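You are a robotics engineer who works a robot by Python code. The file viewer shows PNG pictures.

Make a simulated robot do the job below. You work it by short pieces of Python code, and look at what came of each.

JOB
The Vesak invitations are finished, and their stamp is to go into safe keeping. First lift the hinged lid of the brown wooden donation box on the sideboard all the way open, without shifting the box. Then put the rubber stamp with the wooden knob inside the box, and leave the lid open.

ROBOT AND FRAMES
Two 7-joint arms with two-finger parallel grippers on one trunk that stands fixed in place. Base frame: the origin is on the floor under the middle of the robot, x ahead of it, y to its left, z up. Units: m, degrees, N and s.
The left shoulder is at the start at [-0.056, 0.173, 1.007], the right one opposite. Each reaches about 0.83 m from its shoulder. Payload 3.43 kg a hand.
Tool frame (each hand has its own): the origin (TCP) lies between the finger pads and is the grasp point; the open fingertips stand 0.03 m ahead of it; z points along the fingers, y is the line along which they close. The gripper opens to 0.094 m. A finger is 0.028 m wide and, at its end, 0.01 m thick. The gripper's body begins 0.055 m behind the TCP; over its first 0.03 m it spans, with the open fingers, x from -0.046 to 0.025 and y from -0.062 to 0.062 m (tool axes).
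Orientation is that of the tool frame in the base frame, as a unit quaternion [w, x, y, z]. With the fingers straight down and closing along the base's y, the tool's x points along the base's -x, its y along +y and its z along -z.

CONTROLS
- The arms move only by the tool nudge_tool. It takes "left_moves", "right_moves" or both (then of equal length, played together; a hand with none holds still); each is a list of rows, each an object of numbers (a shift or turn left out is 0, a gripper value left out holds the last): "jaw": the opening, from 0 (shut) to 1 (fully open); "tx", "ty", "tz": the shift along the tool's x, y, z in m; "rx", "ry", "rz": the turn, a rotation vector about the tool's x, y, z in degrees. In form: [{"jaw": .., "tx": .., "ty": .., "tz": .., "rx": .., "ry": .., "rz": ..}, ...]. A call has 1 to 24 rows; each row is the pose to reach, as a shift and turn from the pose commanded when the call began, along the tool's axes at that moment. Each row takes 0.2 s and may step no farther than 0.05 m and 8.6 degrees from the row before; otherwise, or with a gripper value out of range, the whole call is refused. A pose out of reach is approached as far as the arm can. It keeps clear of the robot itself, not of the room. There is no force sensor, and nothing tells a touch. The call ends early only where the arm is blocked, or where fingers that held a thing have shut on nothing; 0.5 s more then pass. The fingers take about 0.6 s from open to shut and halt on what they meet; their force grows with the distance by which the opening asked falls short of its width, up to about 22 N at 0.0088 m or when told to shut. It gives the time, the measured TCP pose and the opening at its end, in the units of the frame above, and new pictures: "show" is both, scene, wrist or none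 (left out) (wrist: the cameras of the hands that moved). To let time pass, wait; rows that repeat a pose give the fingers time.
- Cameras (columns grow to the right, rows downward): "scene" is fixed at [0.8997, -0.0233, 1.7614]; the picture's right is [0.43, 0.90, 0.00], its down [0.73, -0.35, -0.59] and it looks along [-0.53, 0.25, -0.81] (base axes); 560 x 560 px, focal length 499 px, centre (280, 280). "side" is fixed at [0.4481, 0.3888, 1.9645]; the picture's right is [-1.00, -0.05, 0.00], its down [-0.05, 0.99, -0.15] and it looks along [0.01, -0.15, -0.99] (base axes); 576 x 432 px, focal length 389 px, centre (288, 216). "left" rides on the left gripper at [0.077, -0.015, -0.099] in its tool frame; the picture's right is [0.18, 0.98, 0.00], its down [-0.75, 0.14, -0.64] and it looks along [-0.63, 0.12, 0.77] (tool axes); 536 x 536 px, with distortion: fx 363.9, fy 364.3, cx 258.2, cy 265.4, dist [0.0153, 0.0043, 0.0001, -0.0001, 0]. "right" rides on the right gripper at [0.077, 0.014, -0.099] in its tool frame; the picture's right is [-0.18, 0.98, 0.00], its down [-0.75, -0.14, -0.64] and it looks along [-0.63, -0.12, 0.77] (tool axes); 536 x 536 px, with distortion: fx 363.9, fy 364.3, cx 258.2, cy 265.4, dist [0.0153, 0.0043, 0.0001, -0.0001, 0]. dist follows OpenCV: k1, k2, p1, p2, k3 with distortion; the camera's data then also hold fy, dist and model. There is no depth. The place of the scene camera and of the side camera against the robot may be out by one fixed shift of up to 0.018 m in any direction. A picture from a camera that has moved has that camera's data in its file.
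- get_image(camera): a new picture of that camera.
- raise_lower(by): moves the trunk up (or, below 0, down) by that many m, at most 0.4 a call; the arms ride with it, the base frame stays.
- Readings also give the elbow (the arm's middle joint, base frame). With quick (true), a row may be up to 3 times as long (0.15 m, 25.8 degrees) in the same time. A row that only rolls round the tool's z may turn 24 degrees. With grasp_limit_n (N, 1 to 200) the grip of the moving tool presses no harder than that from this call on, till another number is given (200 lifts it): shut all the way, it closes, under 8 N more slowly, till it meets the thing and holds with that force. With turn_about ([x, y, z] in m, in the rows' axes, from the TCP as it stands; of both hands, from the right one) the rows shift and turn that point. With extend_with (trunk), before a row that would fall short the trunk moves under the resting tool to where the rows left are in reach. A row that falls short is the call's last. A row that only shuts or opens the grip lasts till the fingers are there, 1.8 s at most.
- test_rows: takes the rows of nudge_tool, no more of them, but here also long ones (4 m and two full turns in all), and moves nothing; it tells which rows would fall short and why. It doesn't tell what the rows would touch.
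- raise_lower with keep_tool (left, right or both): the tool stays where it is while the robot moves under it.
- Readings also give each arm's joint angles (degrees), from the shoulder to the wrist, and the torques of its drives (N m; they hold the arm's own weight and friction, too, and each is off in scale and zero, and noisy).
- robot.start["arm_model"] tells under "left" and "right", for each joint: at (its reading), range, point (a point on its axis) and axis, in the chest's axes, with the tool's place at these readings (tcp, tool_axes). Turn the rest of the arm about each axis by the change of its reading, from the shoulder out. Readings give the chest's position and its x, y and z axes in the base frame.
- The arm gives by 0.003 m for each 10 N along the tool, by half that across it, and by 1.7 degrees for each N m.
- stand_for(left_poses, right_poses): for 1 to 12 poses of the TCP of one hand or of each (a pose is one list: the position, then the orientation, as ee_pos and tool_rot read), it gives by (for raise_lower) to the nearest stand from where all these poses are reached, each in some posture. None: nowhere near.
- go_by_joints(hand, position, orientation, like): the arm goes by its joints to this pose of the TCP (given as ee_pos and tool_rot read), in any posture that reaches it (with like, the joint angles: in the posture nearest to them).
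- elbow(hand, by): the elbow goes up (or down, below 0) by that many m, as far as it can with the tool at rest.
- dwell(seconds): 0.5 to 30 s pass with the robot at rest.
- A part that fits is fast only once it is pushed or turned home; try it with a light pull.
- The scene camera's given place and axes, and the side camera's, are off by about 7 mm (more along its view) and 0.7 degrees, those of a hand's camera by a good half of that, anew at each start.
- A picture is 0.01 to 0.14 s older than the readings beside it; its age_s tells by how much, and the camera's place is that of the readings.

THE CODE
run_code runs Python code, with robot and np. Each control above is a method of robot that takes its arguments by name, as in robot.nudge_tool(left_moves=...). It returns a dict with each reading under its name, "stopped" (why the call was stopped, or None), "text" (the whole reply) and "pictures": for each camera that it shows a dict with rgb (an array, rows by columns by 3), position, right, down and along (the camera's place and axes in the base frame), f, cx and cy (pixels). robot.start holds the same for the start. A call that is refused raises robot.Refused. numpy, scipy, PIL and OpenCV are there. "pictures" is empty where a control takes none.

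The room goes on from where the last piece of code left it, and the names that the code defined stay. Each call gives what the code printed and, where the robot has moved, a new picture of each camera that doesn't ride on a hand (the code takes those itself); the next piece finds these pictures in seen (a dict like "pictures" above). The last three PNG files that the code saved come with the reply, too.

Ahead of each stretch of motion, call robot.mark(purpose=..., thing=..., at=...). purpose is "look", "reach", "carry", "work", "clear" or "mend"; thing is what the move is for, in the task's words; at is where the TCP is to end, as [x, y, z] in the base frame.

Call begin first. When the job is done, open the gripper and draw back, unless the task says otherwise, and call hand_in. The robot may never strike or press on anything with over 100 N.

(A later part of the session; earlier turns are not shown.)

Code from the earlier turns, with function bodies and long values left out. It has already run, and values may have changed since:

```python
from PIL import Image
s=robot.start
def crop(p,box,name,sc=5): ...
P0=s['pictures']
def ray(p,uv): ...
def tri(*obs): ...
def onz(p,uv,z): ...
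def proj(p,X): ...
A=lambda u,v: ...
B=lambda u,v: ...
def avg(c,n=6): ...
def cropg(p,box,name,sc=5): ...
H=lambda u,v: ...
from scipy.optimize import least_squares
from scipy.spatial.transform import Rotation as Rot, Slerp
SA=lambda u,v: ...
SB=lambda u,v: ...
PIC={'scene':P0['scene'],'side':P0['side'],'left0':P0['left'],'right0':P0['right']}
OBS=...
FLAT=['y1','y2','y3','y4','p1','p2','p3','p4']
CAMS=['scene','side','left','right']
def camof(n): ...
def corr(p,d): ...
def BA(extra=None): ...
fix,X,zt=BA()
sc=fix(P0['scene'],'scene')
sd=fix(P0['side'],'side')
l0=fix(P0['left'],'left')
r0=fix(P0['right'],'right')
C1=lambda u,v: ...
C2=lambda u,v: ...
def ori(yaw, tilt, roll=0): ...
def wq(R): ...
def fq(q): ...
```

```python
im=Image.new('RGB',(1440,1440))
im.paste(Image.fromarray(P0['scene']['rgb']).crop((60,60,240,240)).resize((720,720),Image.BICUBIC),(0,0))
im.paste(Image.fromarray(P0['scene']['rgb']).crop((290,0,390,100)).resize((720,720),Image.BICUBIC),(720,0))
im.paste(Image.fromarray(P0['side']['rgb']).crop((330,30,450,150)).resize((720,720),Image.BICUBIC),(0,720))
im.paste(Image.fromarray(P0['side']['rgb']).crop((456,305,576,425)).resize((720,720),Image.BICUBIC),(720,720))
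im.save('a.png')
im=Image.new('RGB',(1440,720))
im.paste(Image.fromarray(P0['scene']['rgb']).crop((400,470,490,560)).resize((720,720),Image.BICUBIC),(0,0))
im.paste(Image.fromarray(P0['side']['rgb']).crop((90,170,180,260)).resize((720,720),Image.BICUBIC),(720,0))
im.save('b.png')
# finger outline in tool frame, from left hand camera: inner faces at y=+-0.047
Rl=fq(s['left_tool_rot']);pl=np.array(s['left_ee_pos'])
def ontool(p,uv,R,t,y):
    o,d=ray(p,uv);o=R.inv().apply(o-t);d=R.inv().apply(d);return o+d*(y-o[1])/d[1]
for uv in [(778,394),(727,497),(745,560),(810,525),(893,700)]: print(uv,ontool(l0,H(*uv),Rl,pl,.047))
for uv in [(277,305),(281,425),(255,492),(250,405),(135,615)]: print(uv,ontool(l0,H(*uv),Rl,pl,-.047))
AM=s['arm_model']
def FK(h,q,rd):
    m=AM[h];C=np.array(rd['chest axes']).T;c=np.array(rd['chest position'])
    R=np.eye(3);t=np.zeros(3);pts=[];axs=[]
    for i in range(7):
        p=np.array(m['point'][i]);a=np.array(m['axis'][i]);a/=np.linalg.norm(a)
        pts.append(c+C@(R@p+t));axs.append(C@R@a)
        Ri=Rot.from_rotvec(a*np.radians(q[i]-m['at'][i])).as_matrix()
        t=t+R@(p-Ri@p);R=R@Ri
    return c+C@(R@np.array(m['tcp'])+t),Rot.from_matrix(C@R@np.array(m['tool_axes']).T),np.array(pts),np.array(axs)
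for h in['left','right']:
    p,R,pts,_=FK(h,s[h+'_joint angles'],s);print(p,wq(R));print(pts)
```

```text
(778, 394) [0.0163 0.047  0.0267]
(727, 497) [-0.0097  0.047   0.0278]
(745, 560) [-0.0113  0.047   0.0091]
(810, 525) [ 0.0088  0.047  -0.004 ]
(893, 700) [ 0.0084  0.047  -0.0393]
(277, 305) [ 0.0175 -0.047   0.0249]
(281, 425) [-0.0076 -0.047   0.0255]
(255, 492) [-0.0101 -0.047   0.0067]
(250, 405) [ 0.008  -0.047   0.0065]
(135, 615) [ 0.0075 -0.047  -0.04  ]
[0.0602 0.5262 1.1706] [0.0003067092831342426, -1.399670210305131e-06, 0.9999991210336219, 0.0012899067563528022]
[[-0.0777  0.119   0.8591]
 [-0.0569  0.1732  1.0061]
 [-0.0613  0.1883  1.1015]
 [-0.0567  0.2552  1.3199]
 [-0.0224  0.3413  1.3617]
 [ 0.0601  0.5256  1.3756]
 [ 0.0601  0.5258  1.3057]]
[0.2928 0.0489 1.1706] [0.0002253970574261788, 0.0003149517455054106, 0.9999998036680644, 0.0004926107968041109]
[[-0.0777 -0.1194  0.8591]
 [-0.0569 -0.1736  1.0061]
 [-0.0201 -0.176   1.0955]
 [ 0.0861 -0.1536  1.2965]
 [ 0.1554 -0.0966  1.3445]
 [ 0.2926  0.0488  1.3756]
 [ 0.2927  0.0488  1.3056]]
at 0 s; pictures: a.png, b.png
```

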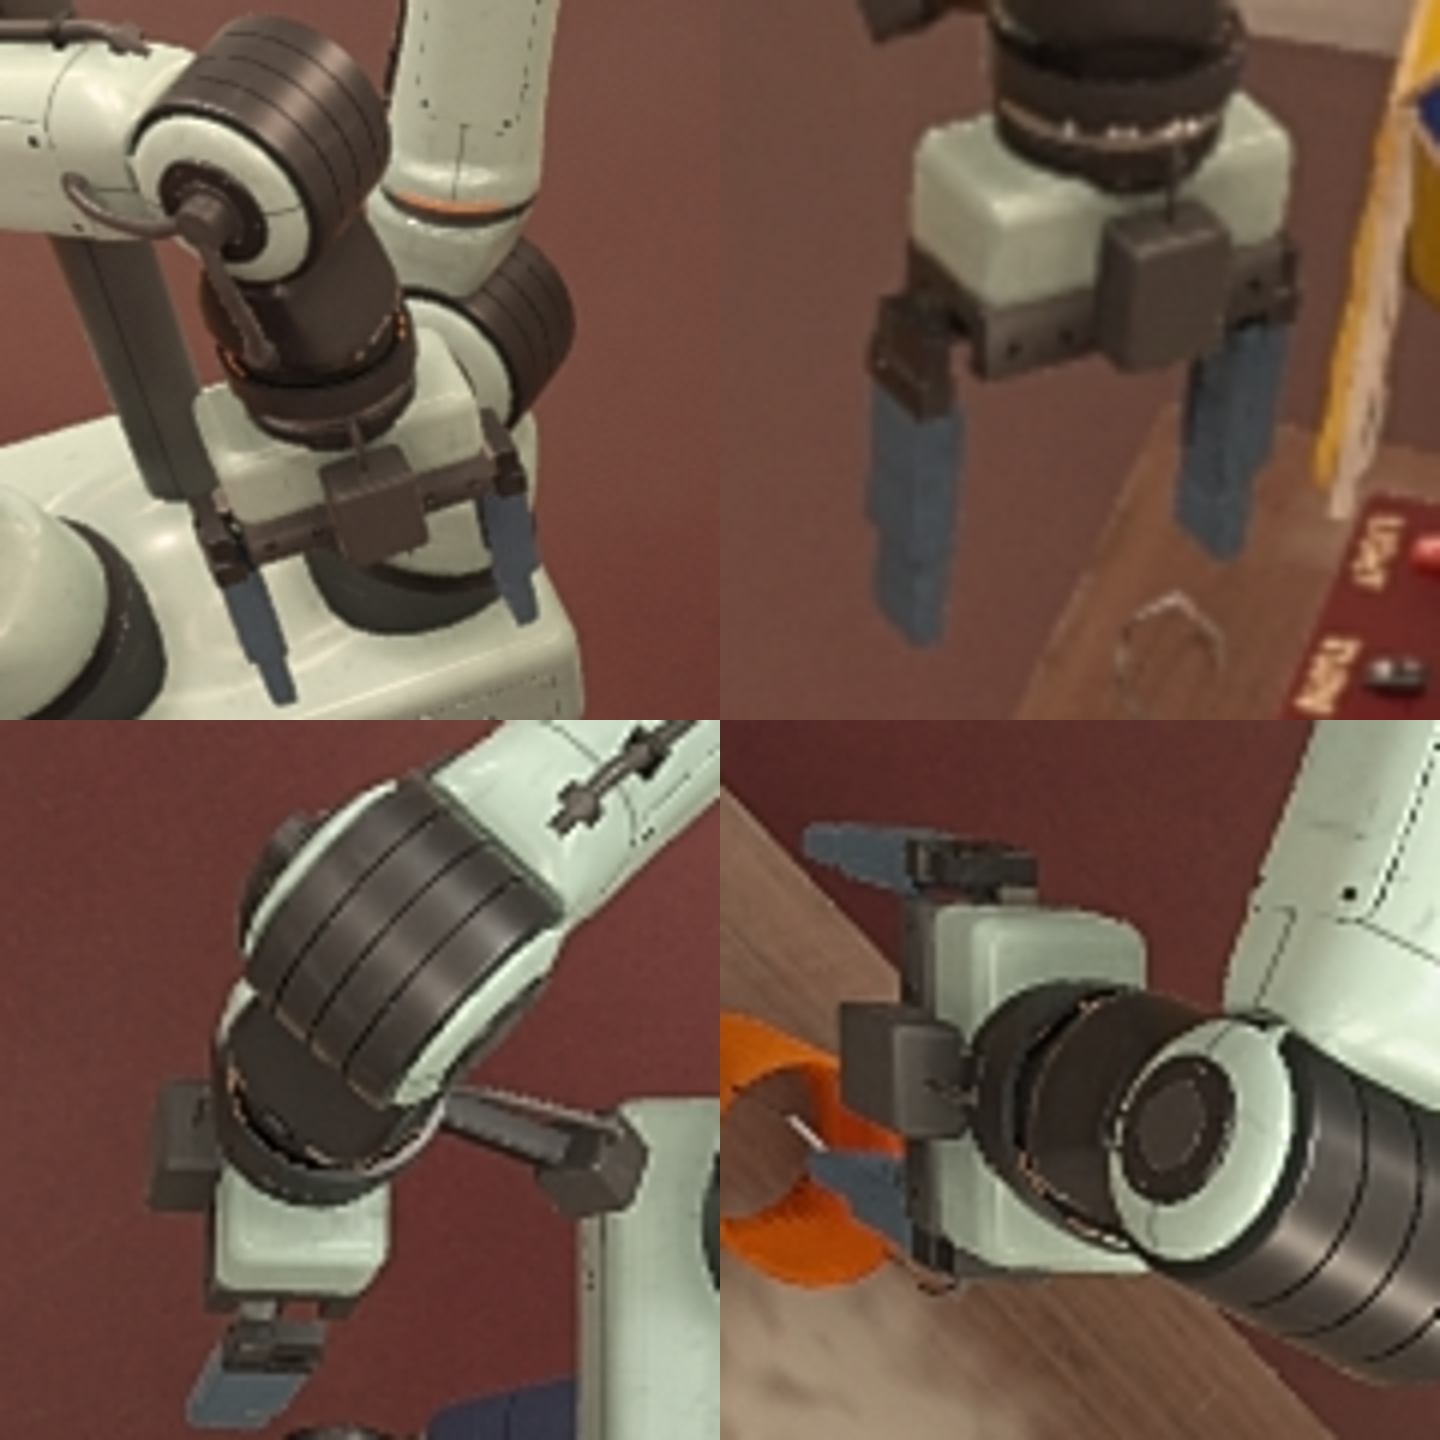

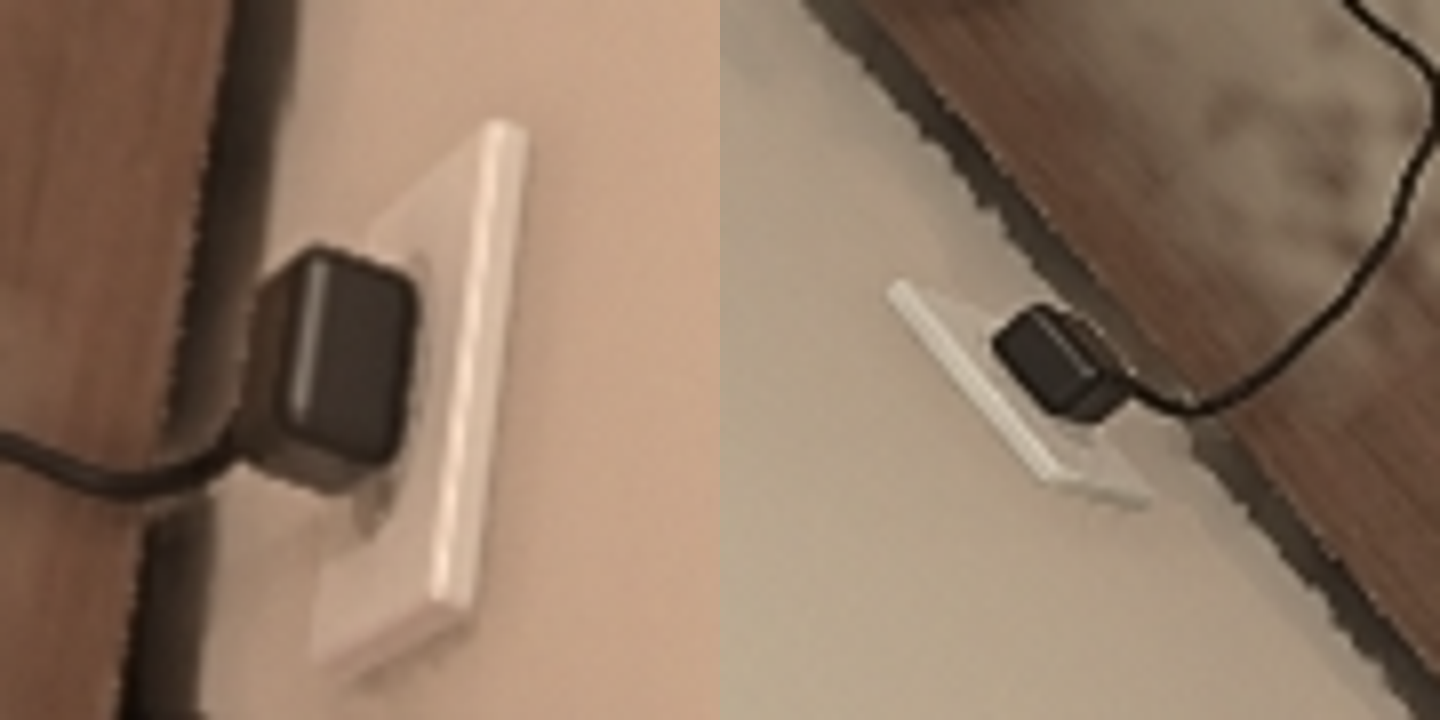

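```python
for a,b in [((528,130),(1047,482)),((472,608),(887,292))]:
    w=tri((sc,(400+a[0]/8,470+a[1]/8)),(sd,(90+(b[0]-720)/8,170+b[1]/8)));print('wall',w,w[0][0]+w[0][1])
CMD={h:(np.array(s[h+'_ee_pos']),fq(s[h+'_tool_rot'])) for h in['left','right']}
JAW={'left':1.0,'right':1.0}
last=s
def rows(h,poses,base=None):
    p0,R0=base or CMD[h];out=[]
    for p,R,j in poses:
        t=R0.inv().apply(np.array(p)-p0);r=np.degrees((R0.inv()*R).as_rotvec())
        d=dict(tx=t[0],ty=t[1],tz=t[2],rx=r[0],ry=r[1],rz=r[2])
        if j is not None:d['jaw']=j
        out.append({k:float(v) for k,v in d.items()})
    return out
def ease(n,e=0.25):
    t=(np.arange(n)+.5)/n;v=np.minimum(1,np.minimum(t,1-t)/e+0.15);return np.cumsum(v)/v.sum()
def seg(a,b,j0=None,j1=None,dp=0.04,dr=7.5,n=None):
    (p0,R0),(p1,R1)=a,b;p0=np.array(p0);p1=np.array(p1)
    L=np.linalg.norm(p1-p0);an=np.degrees((R0.inv()*R1).magnitude())
    if n is None:
        n=1
        while np.diff(np.r_[0,ease(n)]).max()*max(L/dp,an/dr)>1:n+=1
    sl=Slerp([0,1],Rot.concatenate([R0,R1]))
    return [(p0+(p1-p0)*t,sl(min(t,1.)),None if j1 is None else j0+(j1-j0)*min(t,1.)) for t in ease(n)]
def go(left=None,right=None,**kw):
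    global last
    a={}
    if left:a['left_moves']=rows('left',left)
    if right:a['right_moves']=rows('right',right)
    r=robot.nudge_tool(**a,**kw);last=r
    for h,ps in(('left',left),('right',right)):
        if ps:
            m=(np.array(r[h+'_ee_pos']),fq(r[h+'_tool_rot']))
            e=m[0]-ps[-1][0];ea=np.degrees((m[1].inv()*ps[-1][1]).magnitude())
            CMD[h]=(np.array(ps[-1][0]),ps[-1][1]) if (r['stopped'] is None and np.linalg.norm(e)<.004 and ea<2) else m
            print(h,'at',m[0],'err',e,round(ea,2),'w',r[h+'_width'],'q',r[h+'_joint angles'],'elbow',r[h+'_elbow'])
    print('stopped',r['stopped'],'t',r['time'],'chest',r['chest position'])
    return r
def IK(h,p,R,q0,rd,w=0.002):
    rg=np.array(AM[h]['range']);q0=np.array(q0,float)
    def f(q):
        a,b,_,_=FK(h,q,rd);return np.r_[(a-p)*1000,np.degrees((R.inv()*b).as_rotvec())*3,w*(q-q0)]
    sol=least_squares(f,np.clip(q0,rg[:,0]+2.1,rg[:,1]-2.1),bounds=(rg[:,0]+2,rg[:,1]-2))
    return sol.x,np.linalg.norm(sol.fun[:6])
av=(X['bHR']-X['bHL']+X['bFR']-X['bFL']);av[2]=0;av/=np.linalg.norm(av);uv_=np.array([-av[1],av[0],0]);ez=np.array([0,0,1.])
yawB=np.degrees(np.arctan2(uv_[1],uv_[0]));print(av,uv_,yawB)
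for t in [34,36,38,40,42,45]:
    R=ori(yawB,t);p=X['knob']-R.apply([0.004,0,0.02]);print(t,*IK('left',p,R,s['left_joint angles'],s))
Rk=ori(yawB,40);pk=X['knob']-Rk.apply([0.004,0,0.02]);pre=pk-Rk.apply([0,0,0.06])
path=seg(CMD['left'],(pre,Rk),1,.55);print(len(path),pre)
print(robot.test_rows(left_moves=rows('left',path+[(pk,Rk,None)]))['text'])
```

```text
wall (array([0.8558, 0.3005, 0.999 ]), [0.0009, 0.0009]) 1.1563484602552634
wall (array([0.914 , 0.2427, 0.9978]), [0.0011, 0.0011]) 1.1567148916044332
[ 0.879  -0.4768  0.    ] [0.4768 0.879  0.    ] 61.52102090487895
34 [ 10.8085  40.0467 -34.3616  45.4757  -7.9006  50.9013  32.8549] 0.0002546877865606679
36 [  8.1877  39.1086 -37.3775  49.5576  -8.219   46.8847  34.0005] 0.00028681860974583953
38 [  5.4017  38.6033 -40.9284  53.1791  -8.0214  43.0699  34.9533] 0.0003218113623998583
40 [  2.3683  38.5813 -45.2083  56.4493  -6.9728  39.3902  35.4964] 0.00035541718825871343
42 [ -0.9227  39.1316 -50.3225  59.4363  -4.6761  35.8192  35.3342] 0.000383507673662108
45 [ -5.956   41.0818 -58.9985  63.4823   1.4102  30.7442  33.3434] 0.00040744475596238804
14 [0.4703 0.5478 1.0281]
every row is in reach
at 0 s; pictures: scene, side
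```

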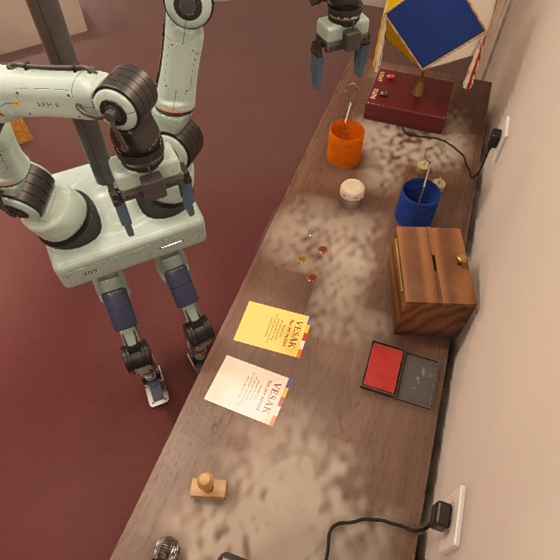

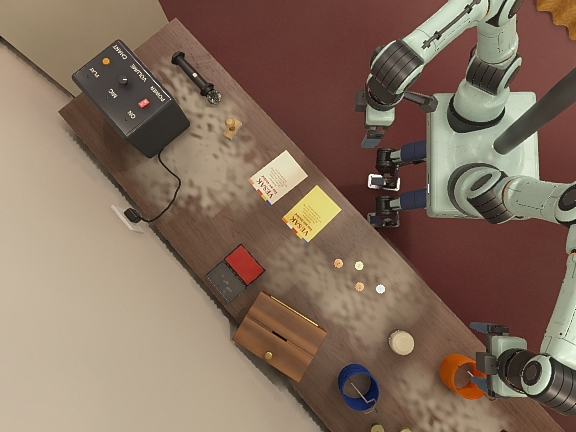

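```python
Rk=ori(yawB,36);pk=X['knob']-Rk.apply([0.004,0,0.02]);pre=pk-Rk.apply([0,0,0.06])
path=seg(CMD['left'],(pre,Rk),1,.55)
t=robot.test_rows(left_moves=rows('left',path+[(pk,Rk,None)]))['text'];print(t)
if t.startswith('every'):
    robot.mark(purpose='reach',thing='knob of the donation box lid',at=[float(v) for v in pk])
    r=go(left=path,show='wrist');L1=r['pictures']['left']
    Image.fromarray(L1['rgb']).resize((1072,1072),Image.BICUBIC).save('left.png')
    for n in ['knob','bFL','bFR','bHL','bHR','hL','hR']:print(n,2*proj(fix(L1,'left'),X[n]))
```

```text
every row is in reach
left at [0.4721 0.5519 1.0304] err [-0.0004  0.0001 -0.0009] 0.46 w 0.0519 q [21.9, 27.3, 1.6, 57.4, -43.8, 55.2, 51.0] elbow [0.1412, 0.3265, 1.2111]
stopped None t 3.4 chest [-0.0866, -0.0001, 1.0103]
knob [518.0741 307.894 ]
bFL [842.5315 346.6679]
bFR [149.4488 215.9452]
bHL [1607.0075 -284.6501]
bHR [ -543.087  -1087.2247]
hL [1408.3146 -430.9285]
hR [  -95.6004 -1024.2514]
at 3 s; pictures: scene, side, left.png
```

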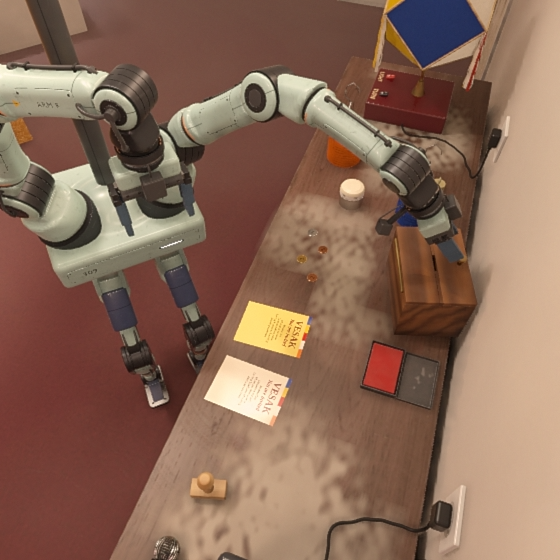

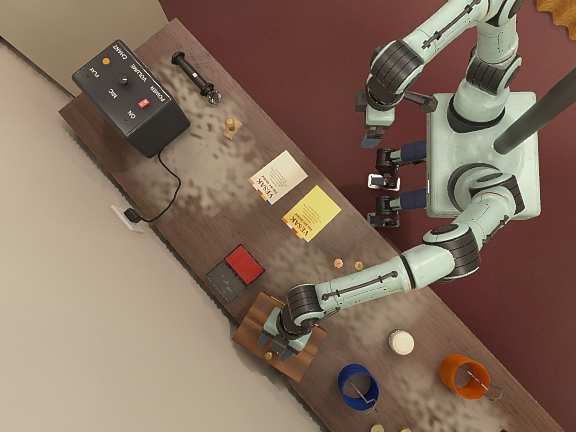

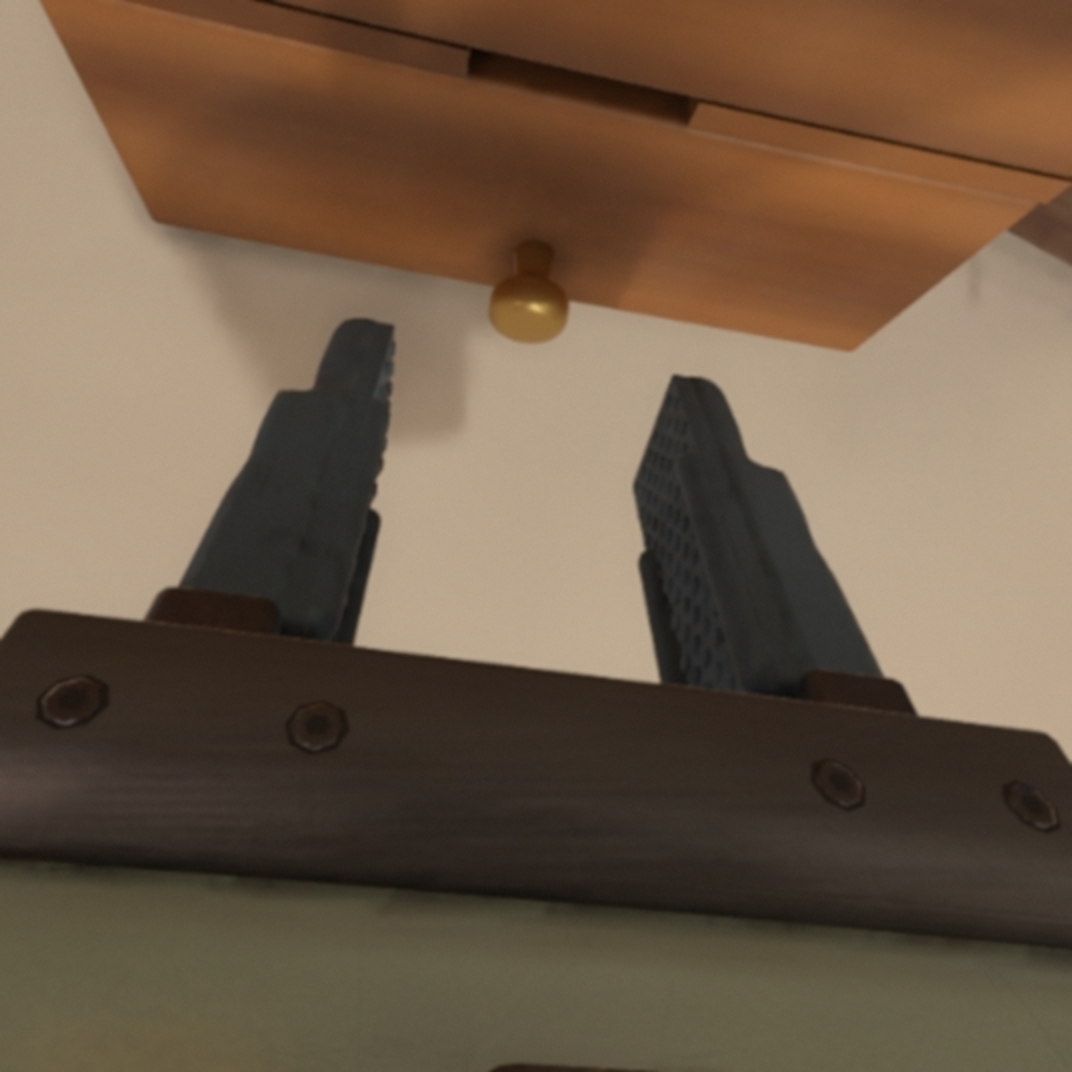

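```python
S1=dict(seen)
def pair(p1,b1,p2,b2,name,marks1=(),marks2=(),size=720):
    from PIL import ImageDraw
    im=Image.new('RGB',(2*size,size));d=ImageDraw.Draw(im)
    for k,(p,b,ms) in enumerate(((p1,b1,marks1),(p2,b2,marks2))):
        im.paste(Image.fromarray(p['rgb']).crop(b).resize((size,size),Image.BICUBIC),(k*size,0))
        f=size/(b[2]-b[0])
        for m in ms:
            u,v=proj(p,m);u=(u-b[0])*f+k*size;v=(v-b[1])*f
            d.ellipse((u-2.5,v-2.5,u+2.5,v+2.5),outline=(0,255,0))
    im.save(name)
def meas(h,r=None):
    r=r or last;return np.array(r[h+'_ee_pos']),fq(r[h+'_tool_rot'])
def tips(h,r=None):
    r=r or last;p,R=meas(h,r);w=r[h+'_width']/2
    return [p+R.apply([x,y,.029]) for x in(-.013,.013) for y in(-w,w)]
ms=tips('left')+[X[n] for n in ['knob','bFL','bFR','bHL','bHR','hL','hR']]
pair(fix(S1['scene'],'scene'),(400,200,490,290),fix(S1['side'],'side'),(230,290,320,380),'a.png',ms,ms,900)
R1=last
```

```text
at 3 s; pictures: a.png
```

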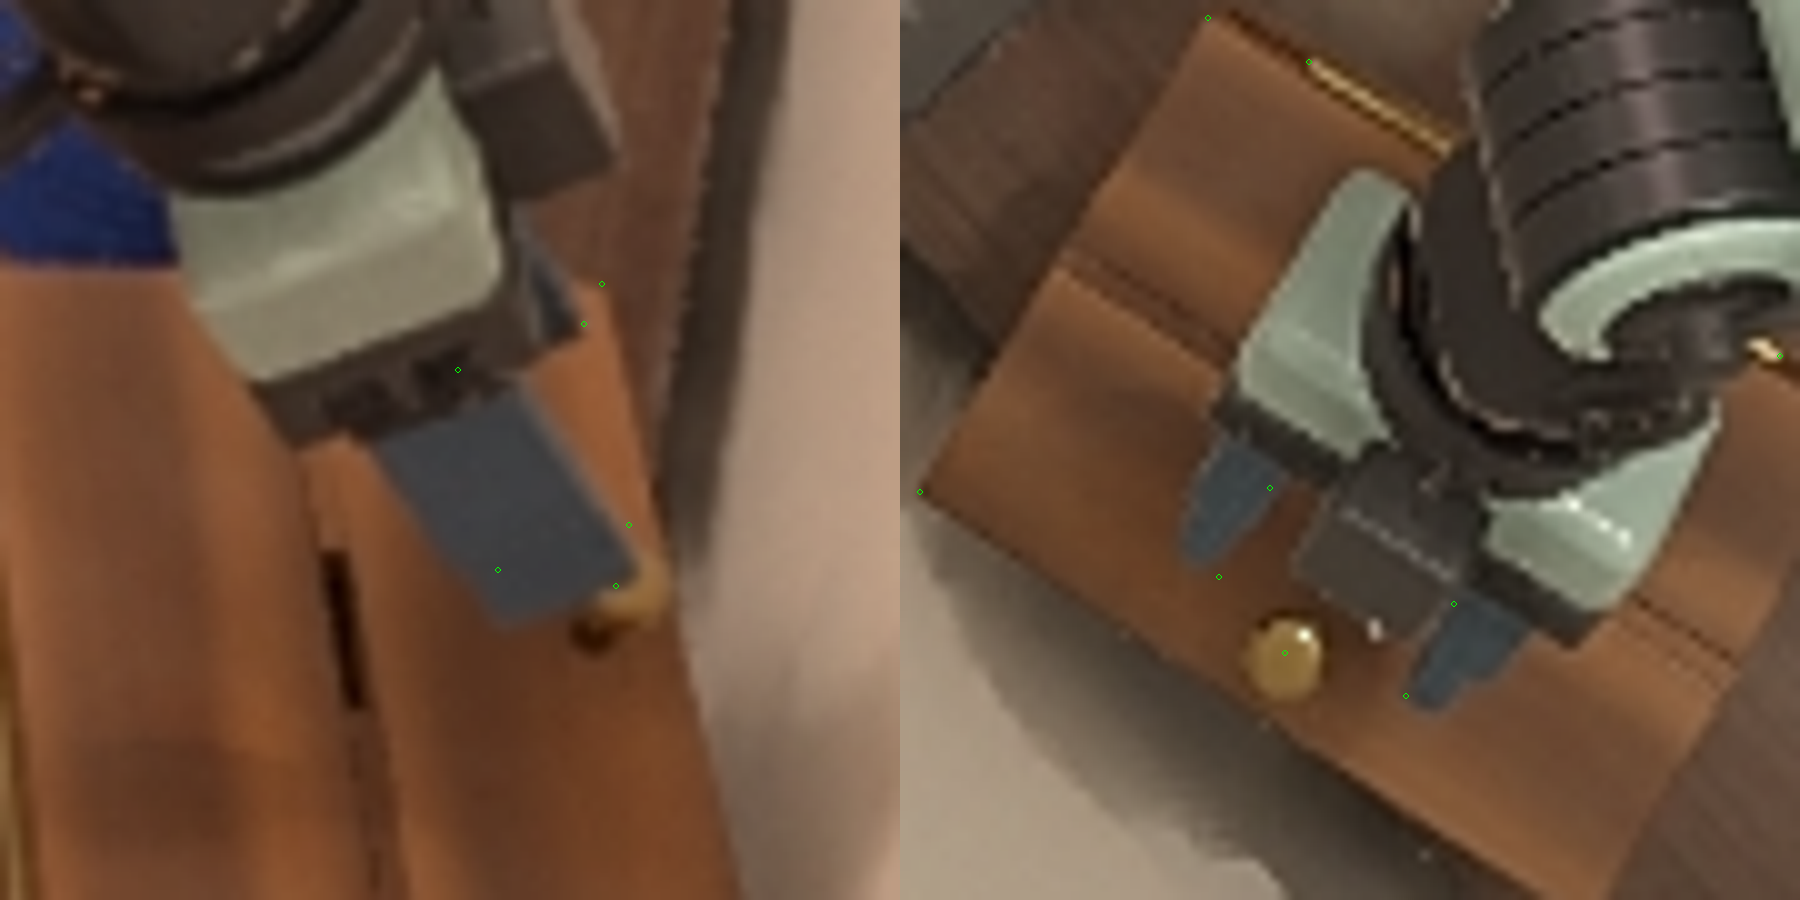

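```python
PIC['left1']=L1
OBS['knob']['left1']=H(528.5,306);OBS['knob']['side']=(230+38.5,290+65.6)
OBS['bFL']['left1']=H(853,351);OBS['bFR']['left1']=H(156,221)
OBS['slotR']={'scene':A(427,503),'side':B(375,372),'left1':H(470,62)}
OBS['slotL']={'scene':A(416,425),'side':B(460,425),'left1':H(694,113)}
def tp(h,r,x,sy,z=.029,dy=0):
    p,R=meas(h,r);return p+R.apply([x,sy*(r[h+'_width']/2+dy),z])
KN=[('left1',tp('left',R1,.013,1),H(675,374),3),('left1',tp('left',R1,-.013,1),H(633,486),3),('left1',tp('left',R1,.013,-1),H(394,324),3),
('left0',tp('left',s,.013,1),H(778,393),3),('left0',tp('left',s,-.013,1),H(726,497),3),('left0',tp('left',s,.013,-1),H(277,303),3),('left0',tp('left',s,-.013,-1),H(281,425),3),
('right0',tp('right',s,.013,-1),H(255,408),3),('right0',tp('right',s,-.013,-1),H(305,513),3),('right0',tp('right',s,.013,1),H(741,322),3),('right0',tp('right',s,-.013,1),H(739,443),3),
('scene',tp('left',R1,.013,-1,dy=.009),(450.2,263.2),.8),('scene',tp('left',R1,-.013,-1,dy=.009),(464.0,258.0),.8),
('side',(tp('left',R1,-.013,-1)+tp('left',R1,-.013,1))/2,(230+(29.5+53.0)/2,290+(56.6+71.2)/2),.6)]
def extra(Q,X):
    r=[]
    for c,p,uv,sg in KN:r+=list((proj(Q[c],p)-uv)/sg)
    return r
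fix,X,zt=BA(extra)
av=(X['bHR']-X['bHL']+X['bFR']-X['bFL']);av[2]=0;av/=np.linalg.norm(av);uv_=np.array([-av[1],av[0],0]);yawB=np.degrees(np.arctan2(uv_[1],uv_[0]))
O=(X['bHR']+X['bHL'])/2;O[2]=0;MB=np.array([av,uv_,ez])
tob=lambda p:(np.array(p)-O)@MB.T
frb=lambda b:O+np.array(b)@MB
print(yawB)
for n in ['knob','bFL','bFR','bHL','bHR','hL','hR','slotL','slotR']:print(n,tob(X[n]))
l1=fix(L1,'left');print('knob dia',79/2/364*((X['knob']-l1['position'])@l1['along']),'stem foot',tob(onz(l1,H(535,251),X['bFL'][2])))
```

```text
cost 20.433108736707474 shift [0.0001 0.0009 0.0017] zt 0.8204563107014469
scene [ 0.0012 -0.0015  0.0003] [ 0.2184  0.1702 -0.074 ]
side [-0.0006 -0.0014  0.0018] [-0.0894 -0.3651 -0.3213]
left [-0.001   0.0019  0.0047] [-0.1916 -0.0001  0.0038]
right [ 0.0032 -0.0009 -0.0004] [-0.0199  0.2427 -0.0739]
y1 [0.3054 0.1929 0.8204] [0.0012 0.0012 0.0018] {'scene': 0.2, 'side': 0.3, 'right0': 0.2}
y2 [0.382  0.1213 0.8205] [0.0013 0.0013 0.0018] {'scene': 0.1, 'side': 0.3, 'right0': 0.2}
y3 [0.4057 0.3012 0.8206] [0.0011 0.0013 0.0018] {'scene': 0.4, 'side': 0.6, 'right0': 0.3}
y4 [0.484  0.2298 0.8204] [0.0013 0.0012 0.0018] {'scene': 0.1, 'side': 0.2}
p1 [0.4102 0.0951 0.8206] [0.0014 0.0013 0.0018] {'scene': 0.2, 'side': 0.2, 'right0': 0.8}
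p2 [0.4807 0.0168 0.8204] [0.0016 0.0015 0.0018] {'scene': 0.2, 'side': 0.1, 'right0': 0.8}
p3 [0.5196 0.1942 0.8205] [0.0014 0.0013 0.0018] {'scene': 0.3, 'side': 0.4}
p4 [0.5912 0.1166 0.8203] [0.0015 0.0014 0.0018] {'scene': 0.3, 'side': 0.4, 'right0': 0.3}
cw [0.1867 0.4187 0.822 ] [0.0012 0.0011 0.0018] {'scene': 0.1, 'side': 0.2, 'left0': 0.3}
co [0.2467 0.4147 0.8219] [0.0012 0.0011 0.0018] {'scene': 0.1, 'side': 0.2, 'left0': 0.1}
cy [0.25   0.355  0.8219] [0.0013 0.0012 0.0019] {'scene': 0.1, 'side': 0.1}
co2 [0.3104 0.3513 0.8219] [0.0012 0.0012 0.0019] {'scene': 0.1, 'side': 0.2}
jar [0.1355 0.5577 0.877 ] [0.0011 0.001  0.002 ] {'scene': 0.3, 'side': 0.3, 'left0': 0.1}
bHL [0.3476 0.5322 0.95  ] [0.0009 0.001  0.0011] {'scene': 0.1, 'side': 0.1, 'left0': 0.5}
bHR [0.5217 0.4392 0.9501] [0.001  0.001  0.0011] {'scene': 0.2, 'side': 0.2}
bFR [0.5864 0.5609 0.9502] [0.0009 0.001  0.0009] {'scene': 0.2, 'side': 0.4, 'left1': 0.4}
bFL [0.4132 0.6546 0.9503] [0.0006 0.0013 0.001 ] {'scene': 0.3, 'side': 0.2, 'left1': 0.2}
knob [0.4914 0.5913 0.9666] [0.0006 0.0011 0.001 ] {'scene': 0.4, 'side': 0.1, 'left1': 0.4}
hL [0.3711 0.516  0.9444] [0.0011 0.0013 0.0023] {'scene': 0.0, 'side': 0.0}
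hR [0.4954 0.4493 0.9426] [0.001  0.0012 0.0022] {'scene': 0.1, 'side': 0.1}
stamptop [ 0.647  -0.035   0.8963] [0.0018 0.0017 0.0021] {'scene': 0.2, 'side': 0.5, 'right0': 0.5}
slotR [0.4855 0.5357 0.9521] [0.0006 0.001  0.0012] {'scene': 0.3, 'side': 0.4, 'left1': 0.2}
slotL [0.4483 0.5569 0.9512] [0.0005 0.0012 0.0013] {'scene': 0.3, 'side': 0.3, 'left1': 0.4}
61.73905970563076
knob [-0.      0.1198  0.9666]
bFL [-0.0989  0.1386  0.9503]
bFR [0.0981 0.1381 0.9502]
bHL [-0.0987 -0.0002  0.95  ]
bHR [0.0987 0.0002 0.9501]
hL [-0.0703 -0.0034  0.9444]
hR [ 0.0707 -0.0033  0.9426]
slotL [-0.0217  0.0692  0.9512]
slotR [0.0211 0.0681 0.9521]
knob dia 0.019686643379864827 stem foot [0.     0.1203 0.9503]
at 3 s; pictures: none, as the robot has not moved
```

```python
sc=fix(P0['scene'],'scene');sd=fix(P0['side'],'side')
q=dict(sc);q['rgb']=np.clip(sc['rgb'].astype(float)*1.6,0,255).astype(np.uint8)
ms=[frb([.0987,u,z]) for u in(0,.138) for z in(.95,.94,.93,.8205)]+[frb([a,-.0034,.942]) for a in(-.07,.07)]
pair(q,(385,270,455,340),sd,(255,280,335,360),'a.png',ms,ms,900)
```

```text
at 3 s; pictures: a.png
```

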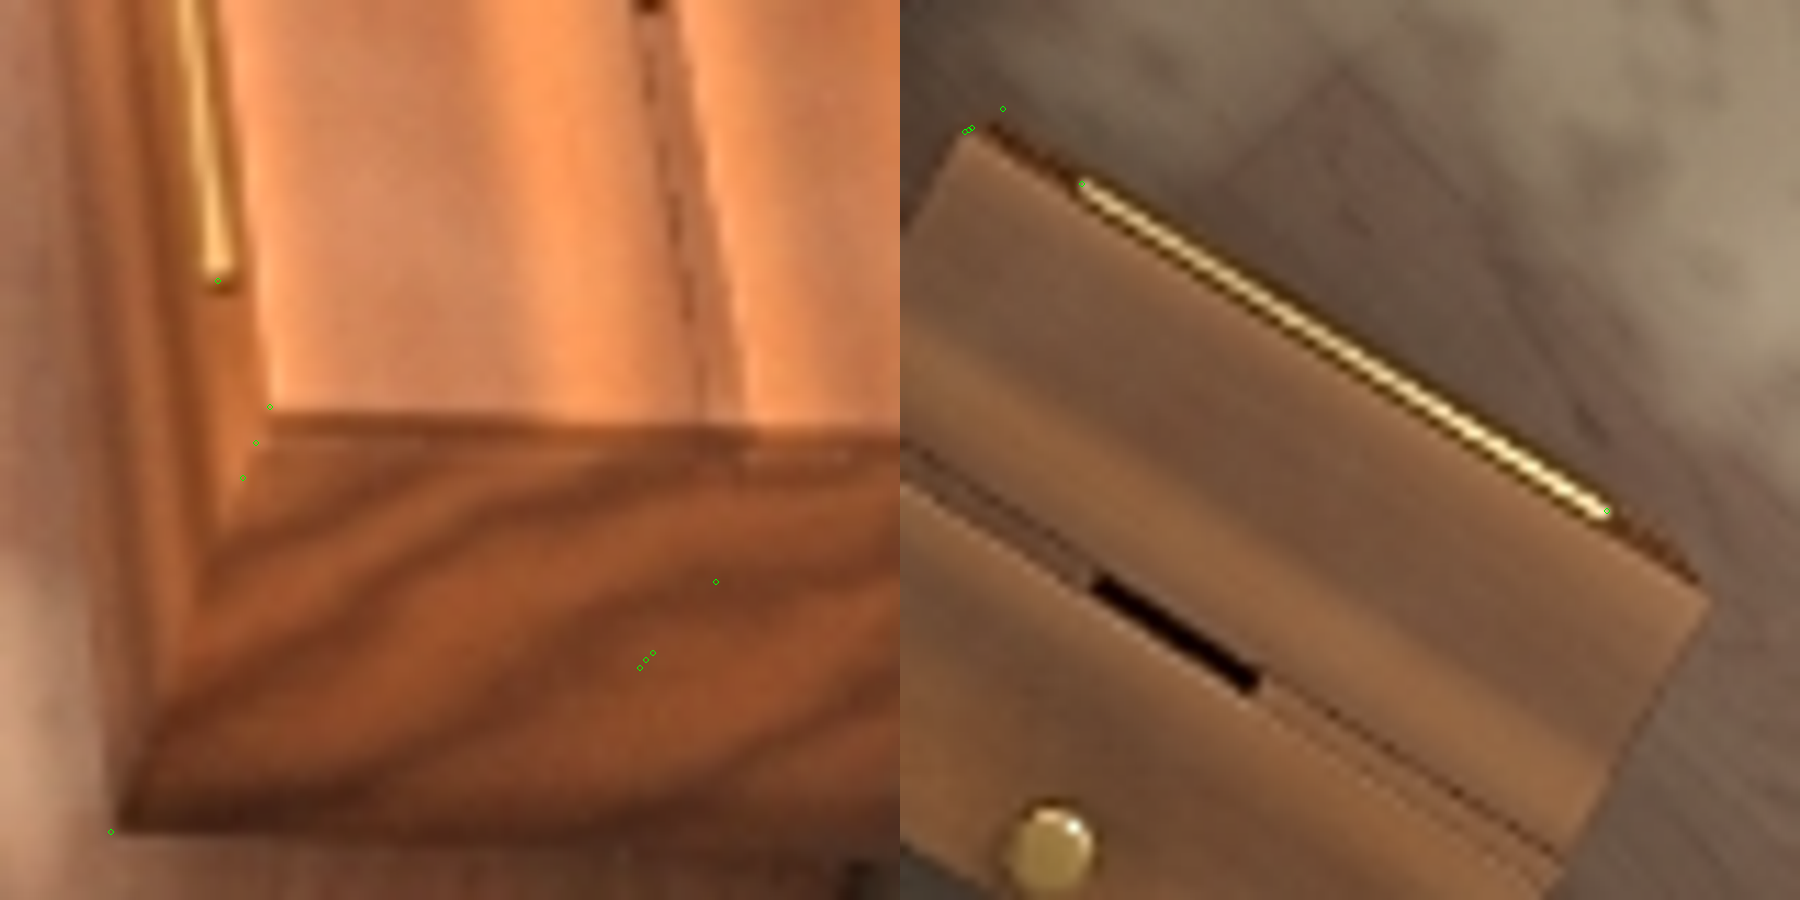

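```python
HG=frb([0,-.0025,.942]);K0=X['knob'].copy();off=np.array([.002,0,.0215])
def knob_at(phi):return HG+Rot.from_rotvec(av*np.radians(phi)).apply(K0-HG)
def lidpose(phi):
    R=ori(yawB,35+max(53*phi/105,phi-52));return knob_at(phi)-R.apply(off),R
print(tob(knob_at(90)),tob(knob_at(110)))
print(robot.test_rows(left_moves=rows('left',[(*lidpose(f),None) for f in range(0,131,10)]))['text'])
pk,Rk=lidpose(0)
path=seg(CMD['left'],(pk+[0,0,.0006],Rk),.55,.42,n=5)
robot.mark(purpose='reach',thing='knob of the donation box lid',at=[float(v) for v in pk])
r=go(left=path,show='both');L2=r['pictures']['left']
Image.fromarray(L2['rgb']).resize((1072,1072),Image.BICUBIC).save('left.png')
for n in ['knob','bFL','bFR']:print(n,2*proj(fix(L2,'left'),X[n]))
ms=[X[n] for n in ['knob','bFL','bFR','bHL','bHR']]
pair(fix(r['pictures']['scene'],'scene'),(400,220,490,310),fix(r['pictures']['side'],'side'),(230,295,320,385),'a.png',ms,ms,720)
```

```text
[-0.     -0.0271  1.0643] [-0.     -0.0675  1.0485]
every row is in reach
left at [0.4858 0.5814 0.9855] err [-0.0005 -0.0004 -0.0005] 0.13 w 0.0409 q [25.6, 35.1, 1.7, 49.9, -41.4, 52.8, 47.6] elbow [0.1632, 0.344, 1.176]
stopped None t 4.7 chest [-0.0866, -0.0001, 1.0103]
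knob [520.0895 419.9353]
bFL [927.0704 453.5667]
bFR [ 38.3937 302.1955]
Traceback (most recent call last):
  File "code12", line 15, in <module>
    pair(fix(r['pictures']['scene'],'scene'),(400,220,490,310),fix(r['pictures']['side'],'side'),(230,295,320,385),'a.png',ms,ms,720)
                                                                   ~~~~~~~~~~~~~^^^^^^^^
KeyError: 'side'
at 5 s; pictures: scene, side, left.png
```

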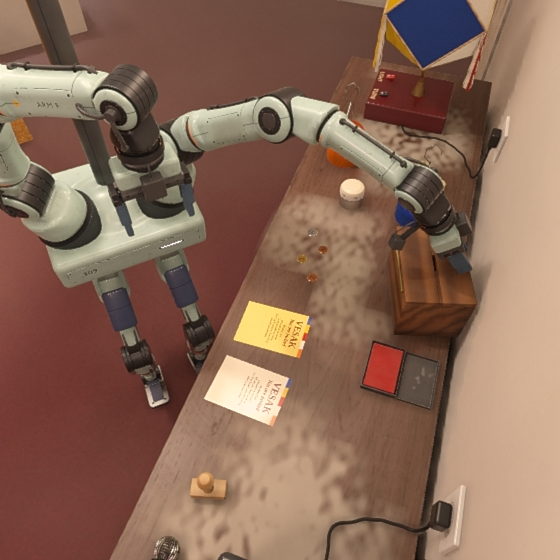

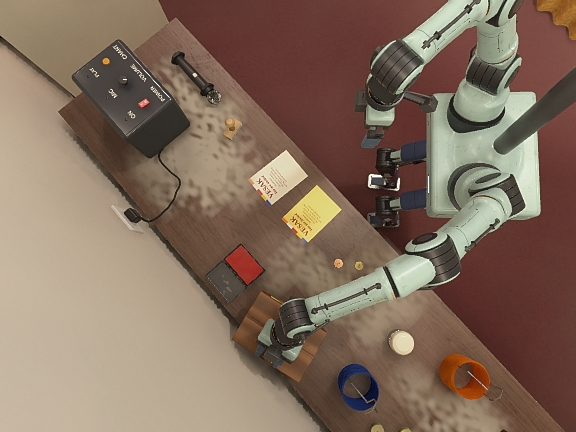

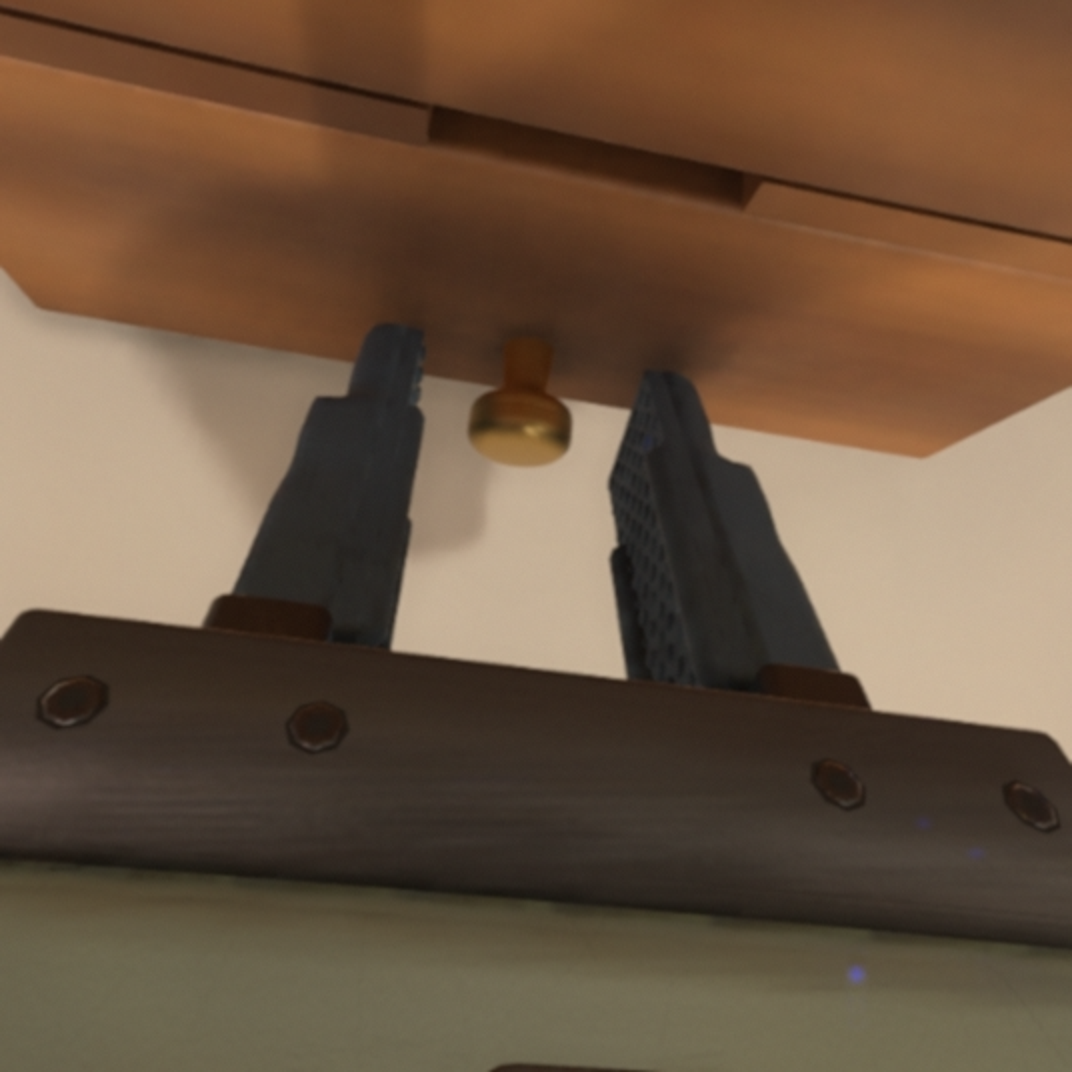

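```python
r=go(left=[(*CMD['left'],0.0)],grasp_limit_n=5,show='wrist');L3=r['pictures']['left']
Image.fromarray(L3['rgb']).resize((1072,1072),Image.BICUBIC).save('left.png')
print(r['left_joint torques'])
```

```text
left at [0.487  0.5829 0.9856] err [ 0.0007  0.0011 -0.0004] 0.3 w 0.0195 q [25.7, 35.4, 1.9, 49.2, -41.1, 53.3, 47.2] elbow [0.1642, 0.3443, 1.1733]
stopped None t 6.5 chest [-0.0866, -0.0002, 1.0103]
[-4.58, -19.25, 0.51, -5.53, -0.49, -0.5, -0.02]
at 7 s; pictures: scene, side, left.png
```

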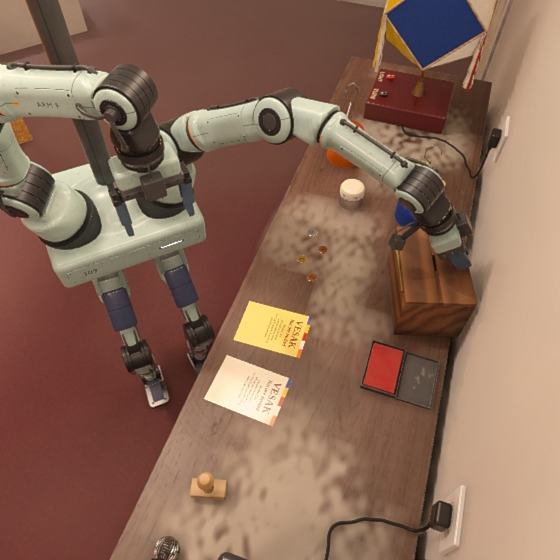

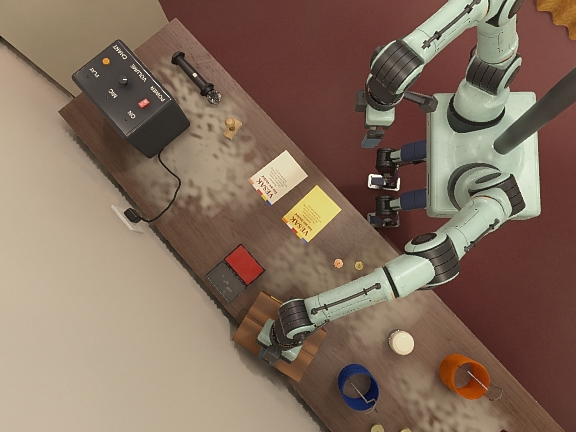

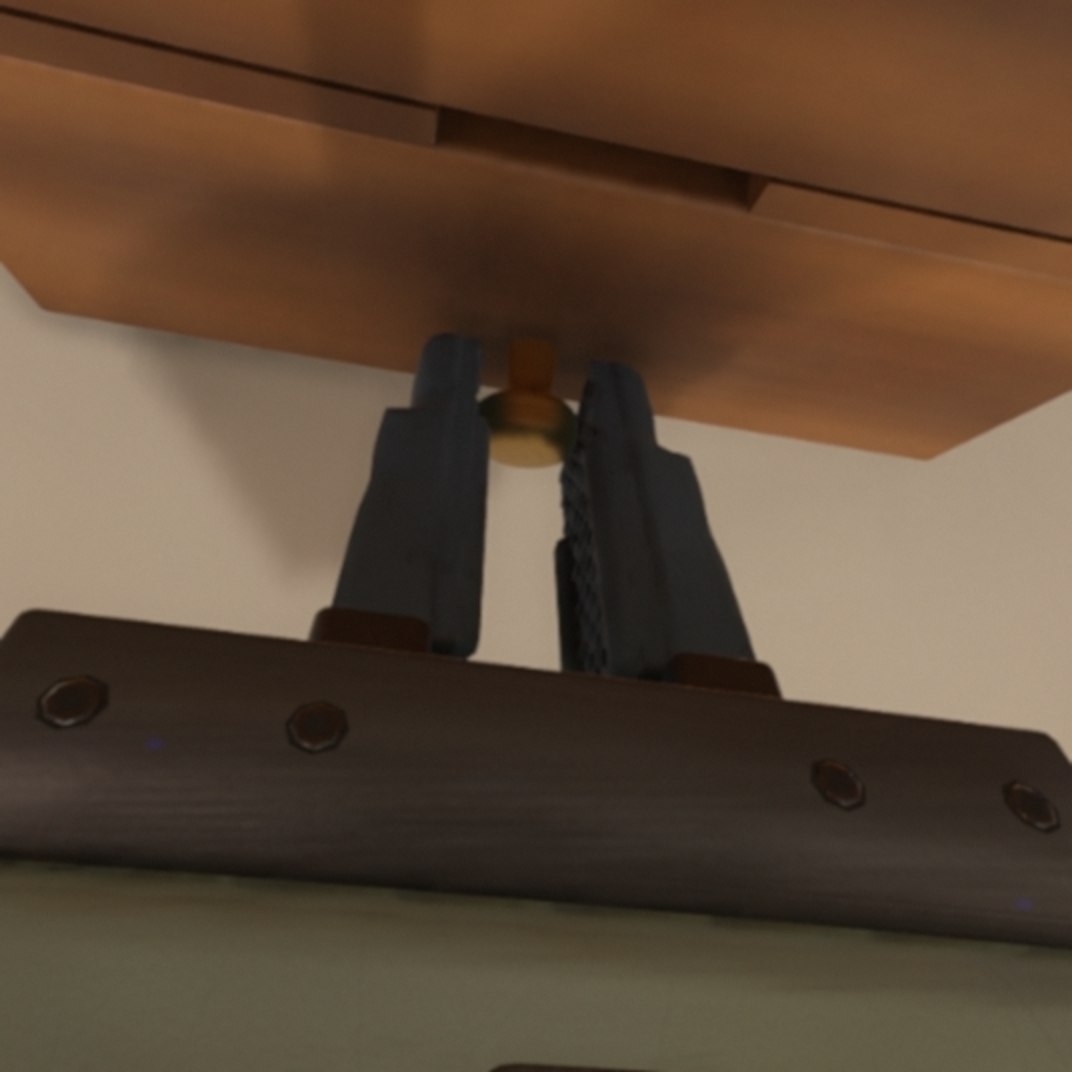

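```python
pm,Rm=meas('left');off_m=Rm.inv().apply(K0-pm);print(off_m)
off=np.array([off_m[0],0,off_m[2]])
def arc(f0,f1,n):return [(*lidpose(f0+(f1-f0)*t),None) for t in ease(n)]
def lidpts(phi):
    Rr=Rot.from_rotvec(av*np.radians(phi))
    return [HG+Rr.apply(X[n]-HG) for n in ['knob','bFL','bFR','bHL','bHR']]
body=[frb([a,u,z]) for a in(-.0987,.0987) for u in(0,.138) for z in(.942,.8205)]
def check(phi):
    g={c:fix(robot.get_image(camera=c)['pictures'][c],c) for c in['scene','side','left']}
    ms=lidpts(phi)+body
    pair(g['scene'],(345,190,495,340),g['side'],(215,250,355,390),'a.png',ms,ms,900)
    Image.fromarray(g['left']['rgb']).resize((1072,1072),Image.BICUBIC).save('left.png')
    print('knob expected',2*proj(g['left'],knob_at(phi)))
    return g
robot.mark(purpose='work',thing='hinged lid of the donation box',at=[float(v) for v in lidpose(105)[0]])
r=go(left=arc(0,50,12));print(r['left_joint torques']);G50=check(50)
```

```text
[0.0031 0.0001 0.021 ]
left at [0.4536 0.5216 1.0637] err [-0.0002  0.0001 -0.0009] 0.59 w 0.0195 q [6.2, 14.5, -10.7, 88.6, -87.8, 43.4, 96.6] elbow [0.0964, 0.2934, 1.2675]
stopped None t 9.4 chest [-0.0861, -0.0002, 1.0108]
[-3.31, -16.08, 0.69, -7.82, -1.09, 0.66, -0.1]
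knob expected [521.9985 417.256 ]
at 9 s; pictures: scene, side, a.png, left.png
```

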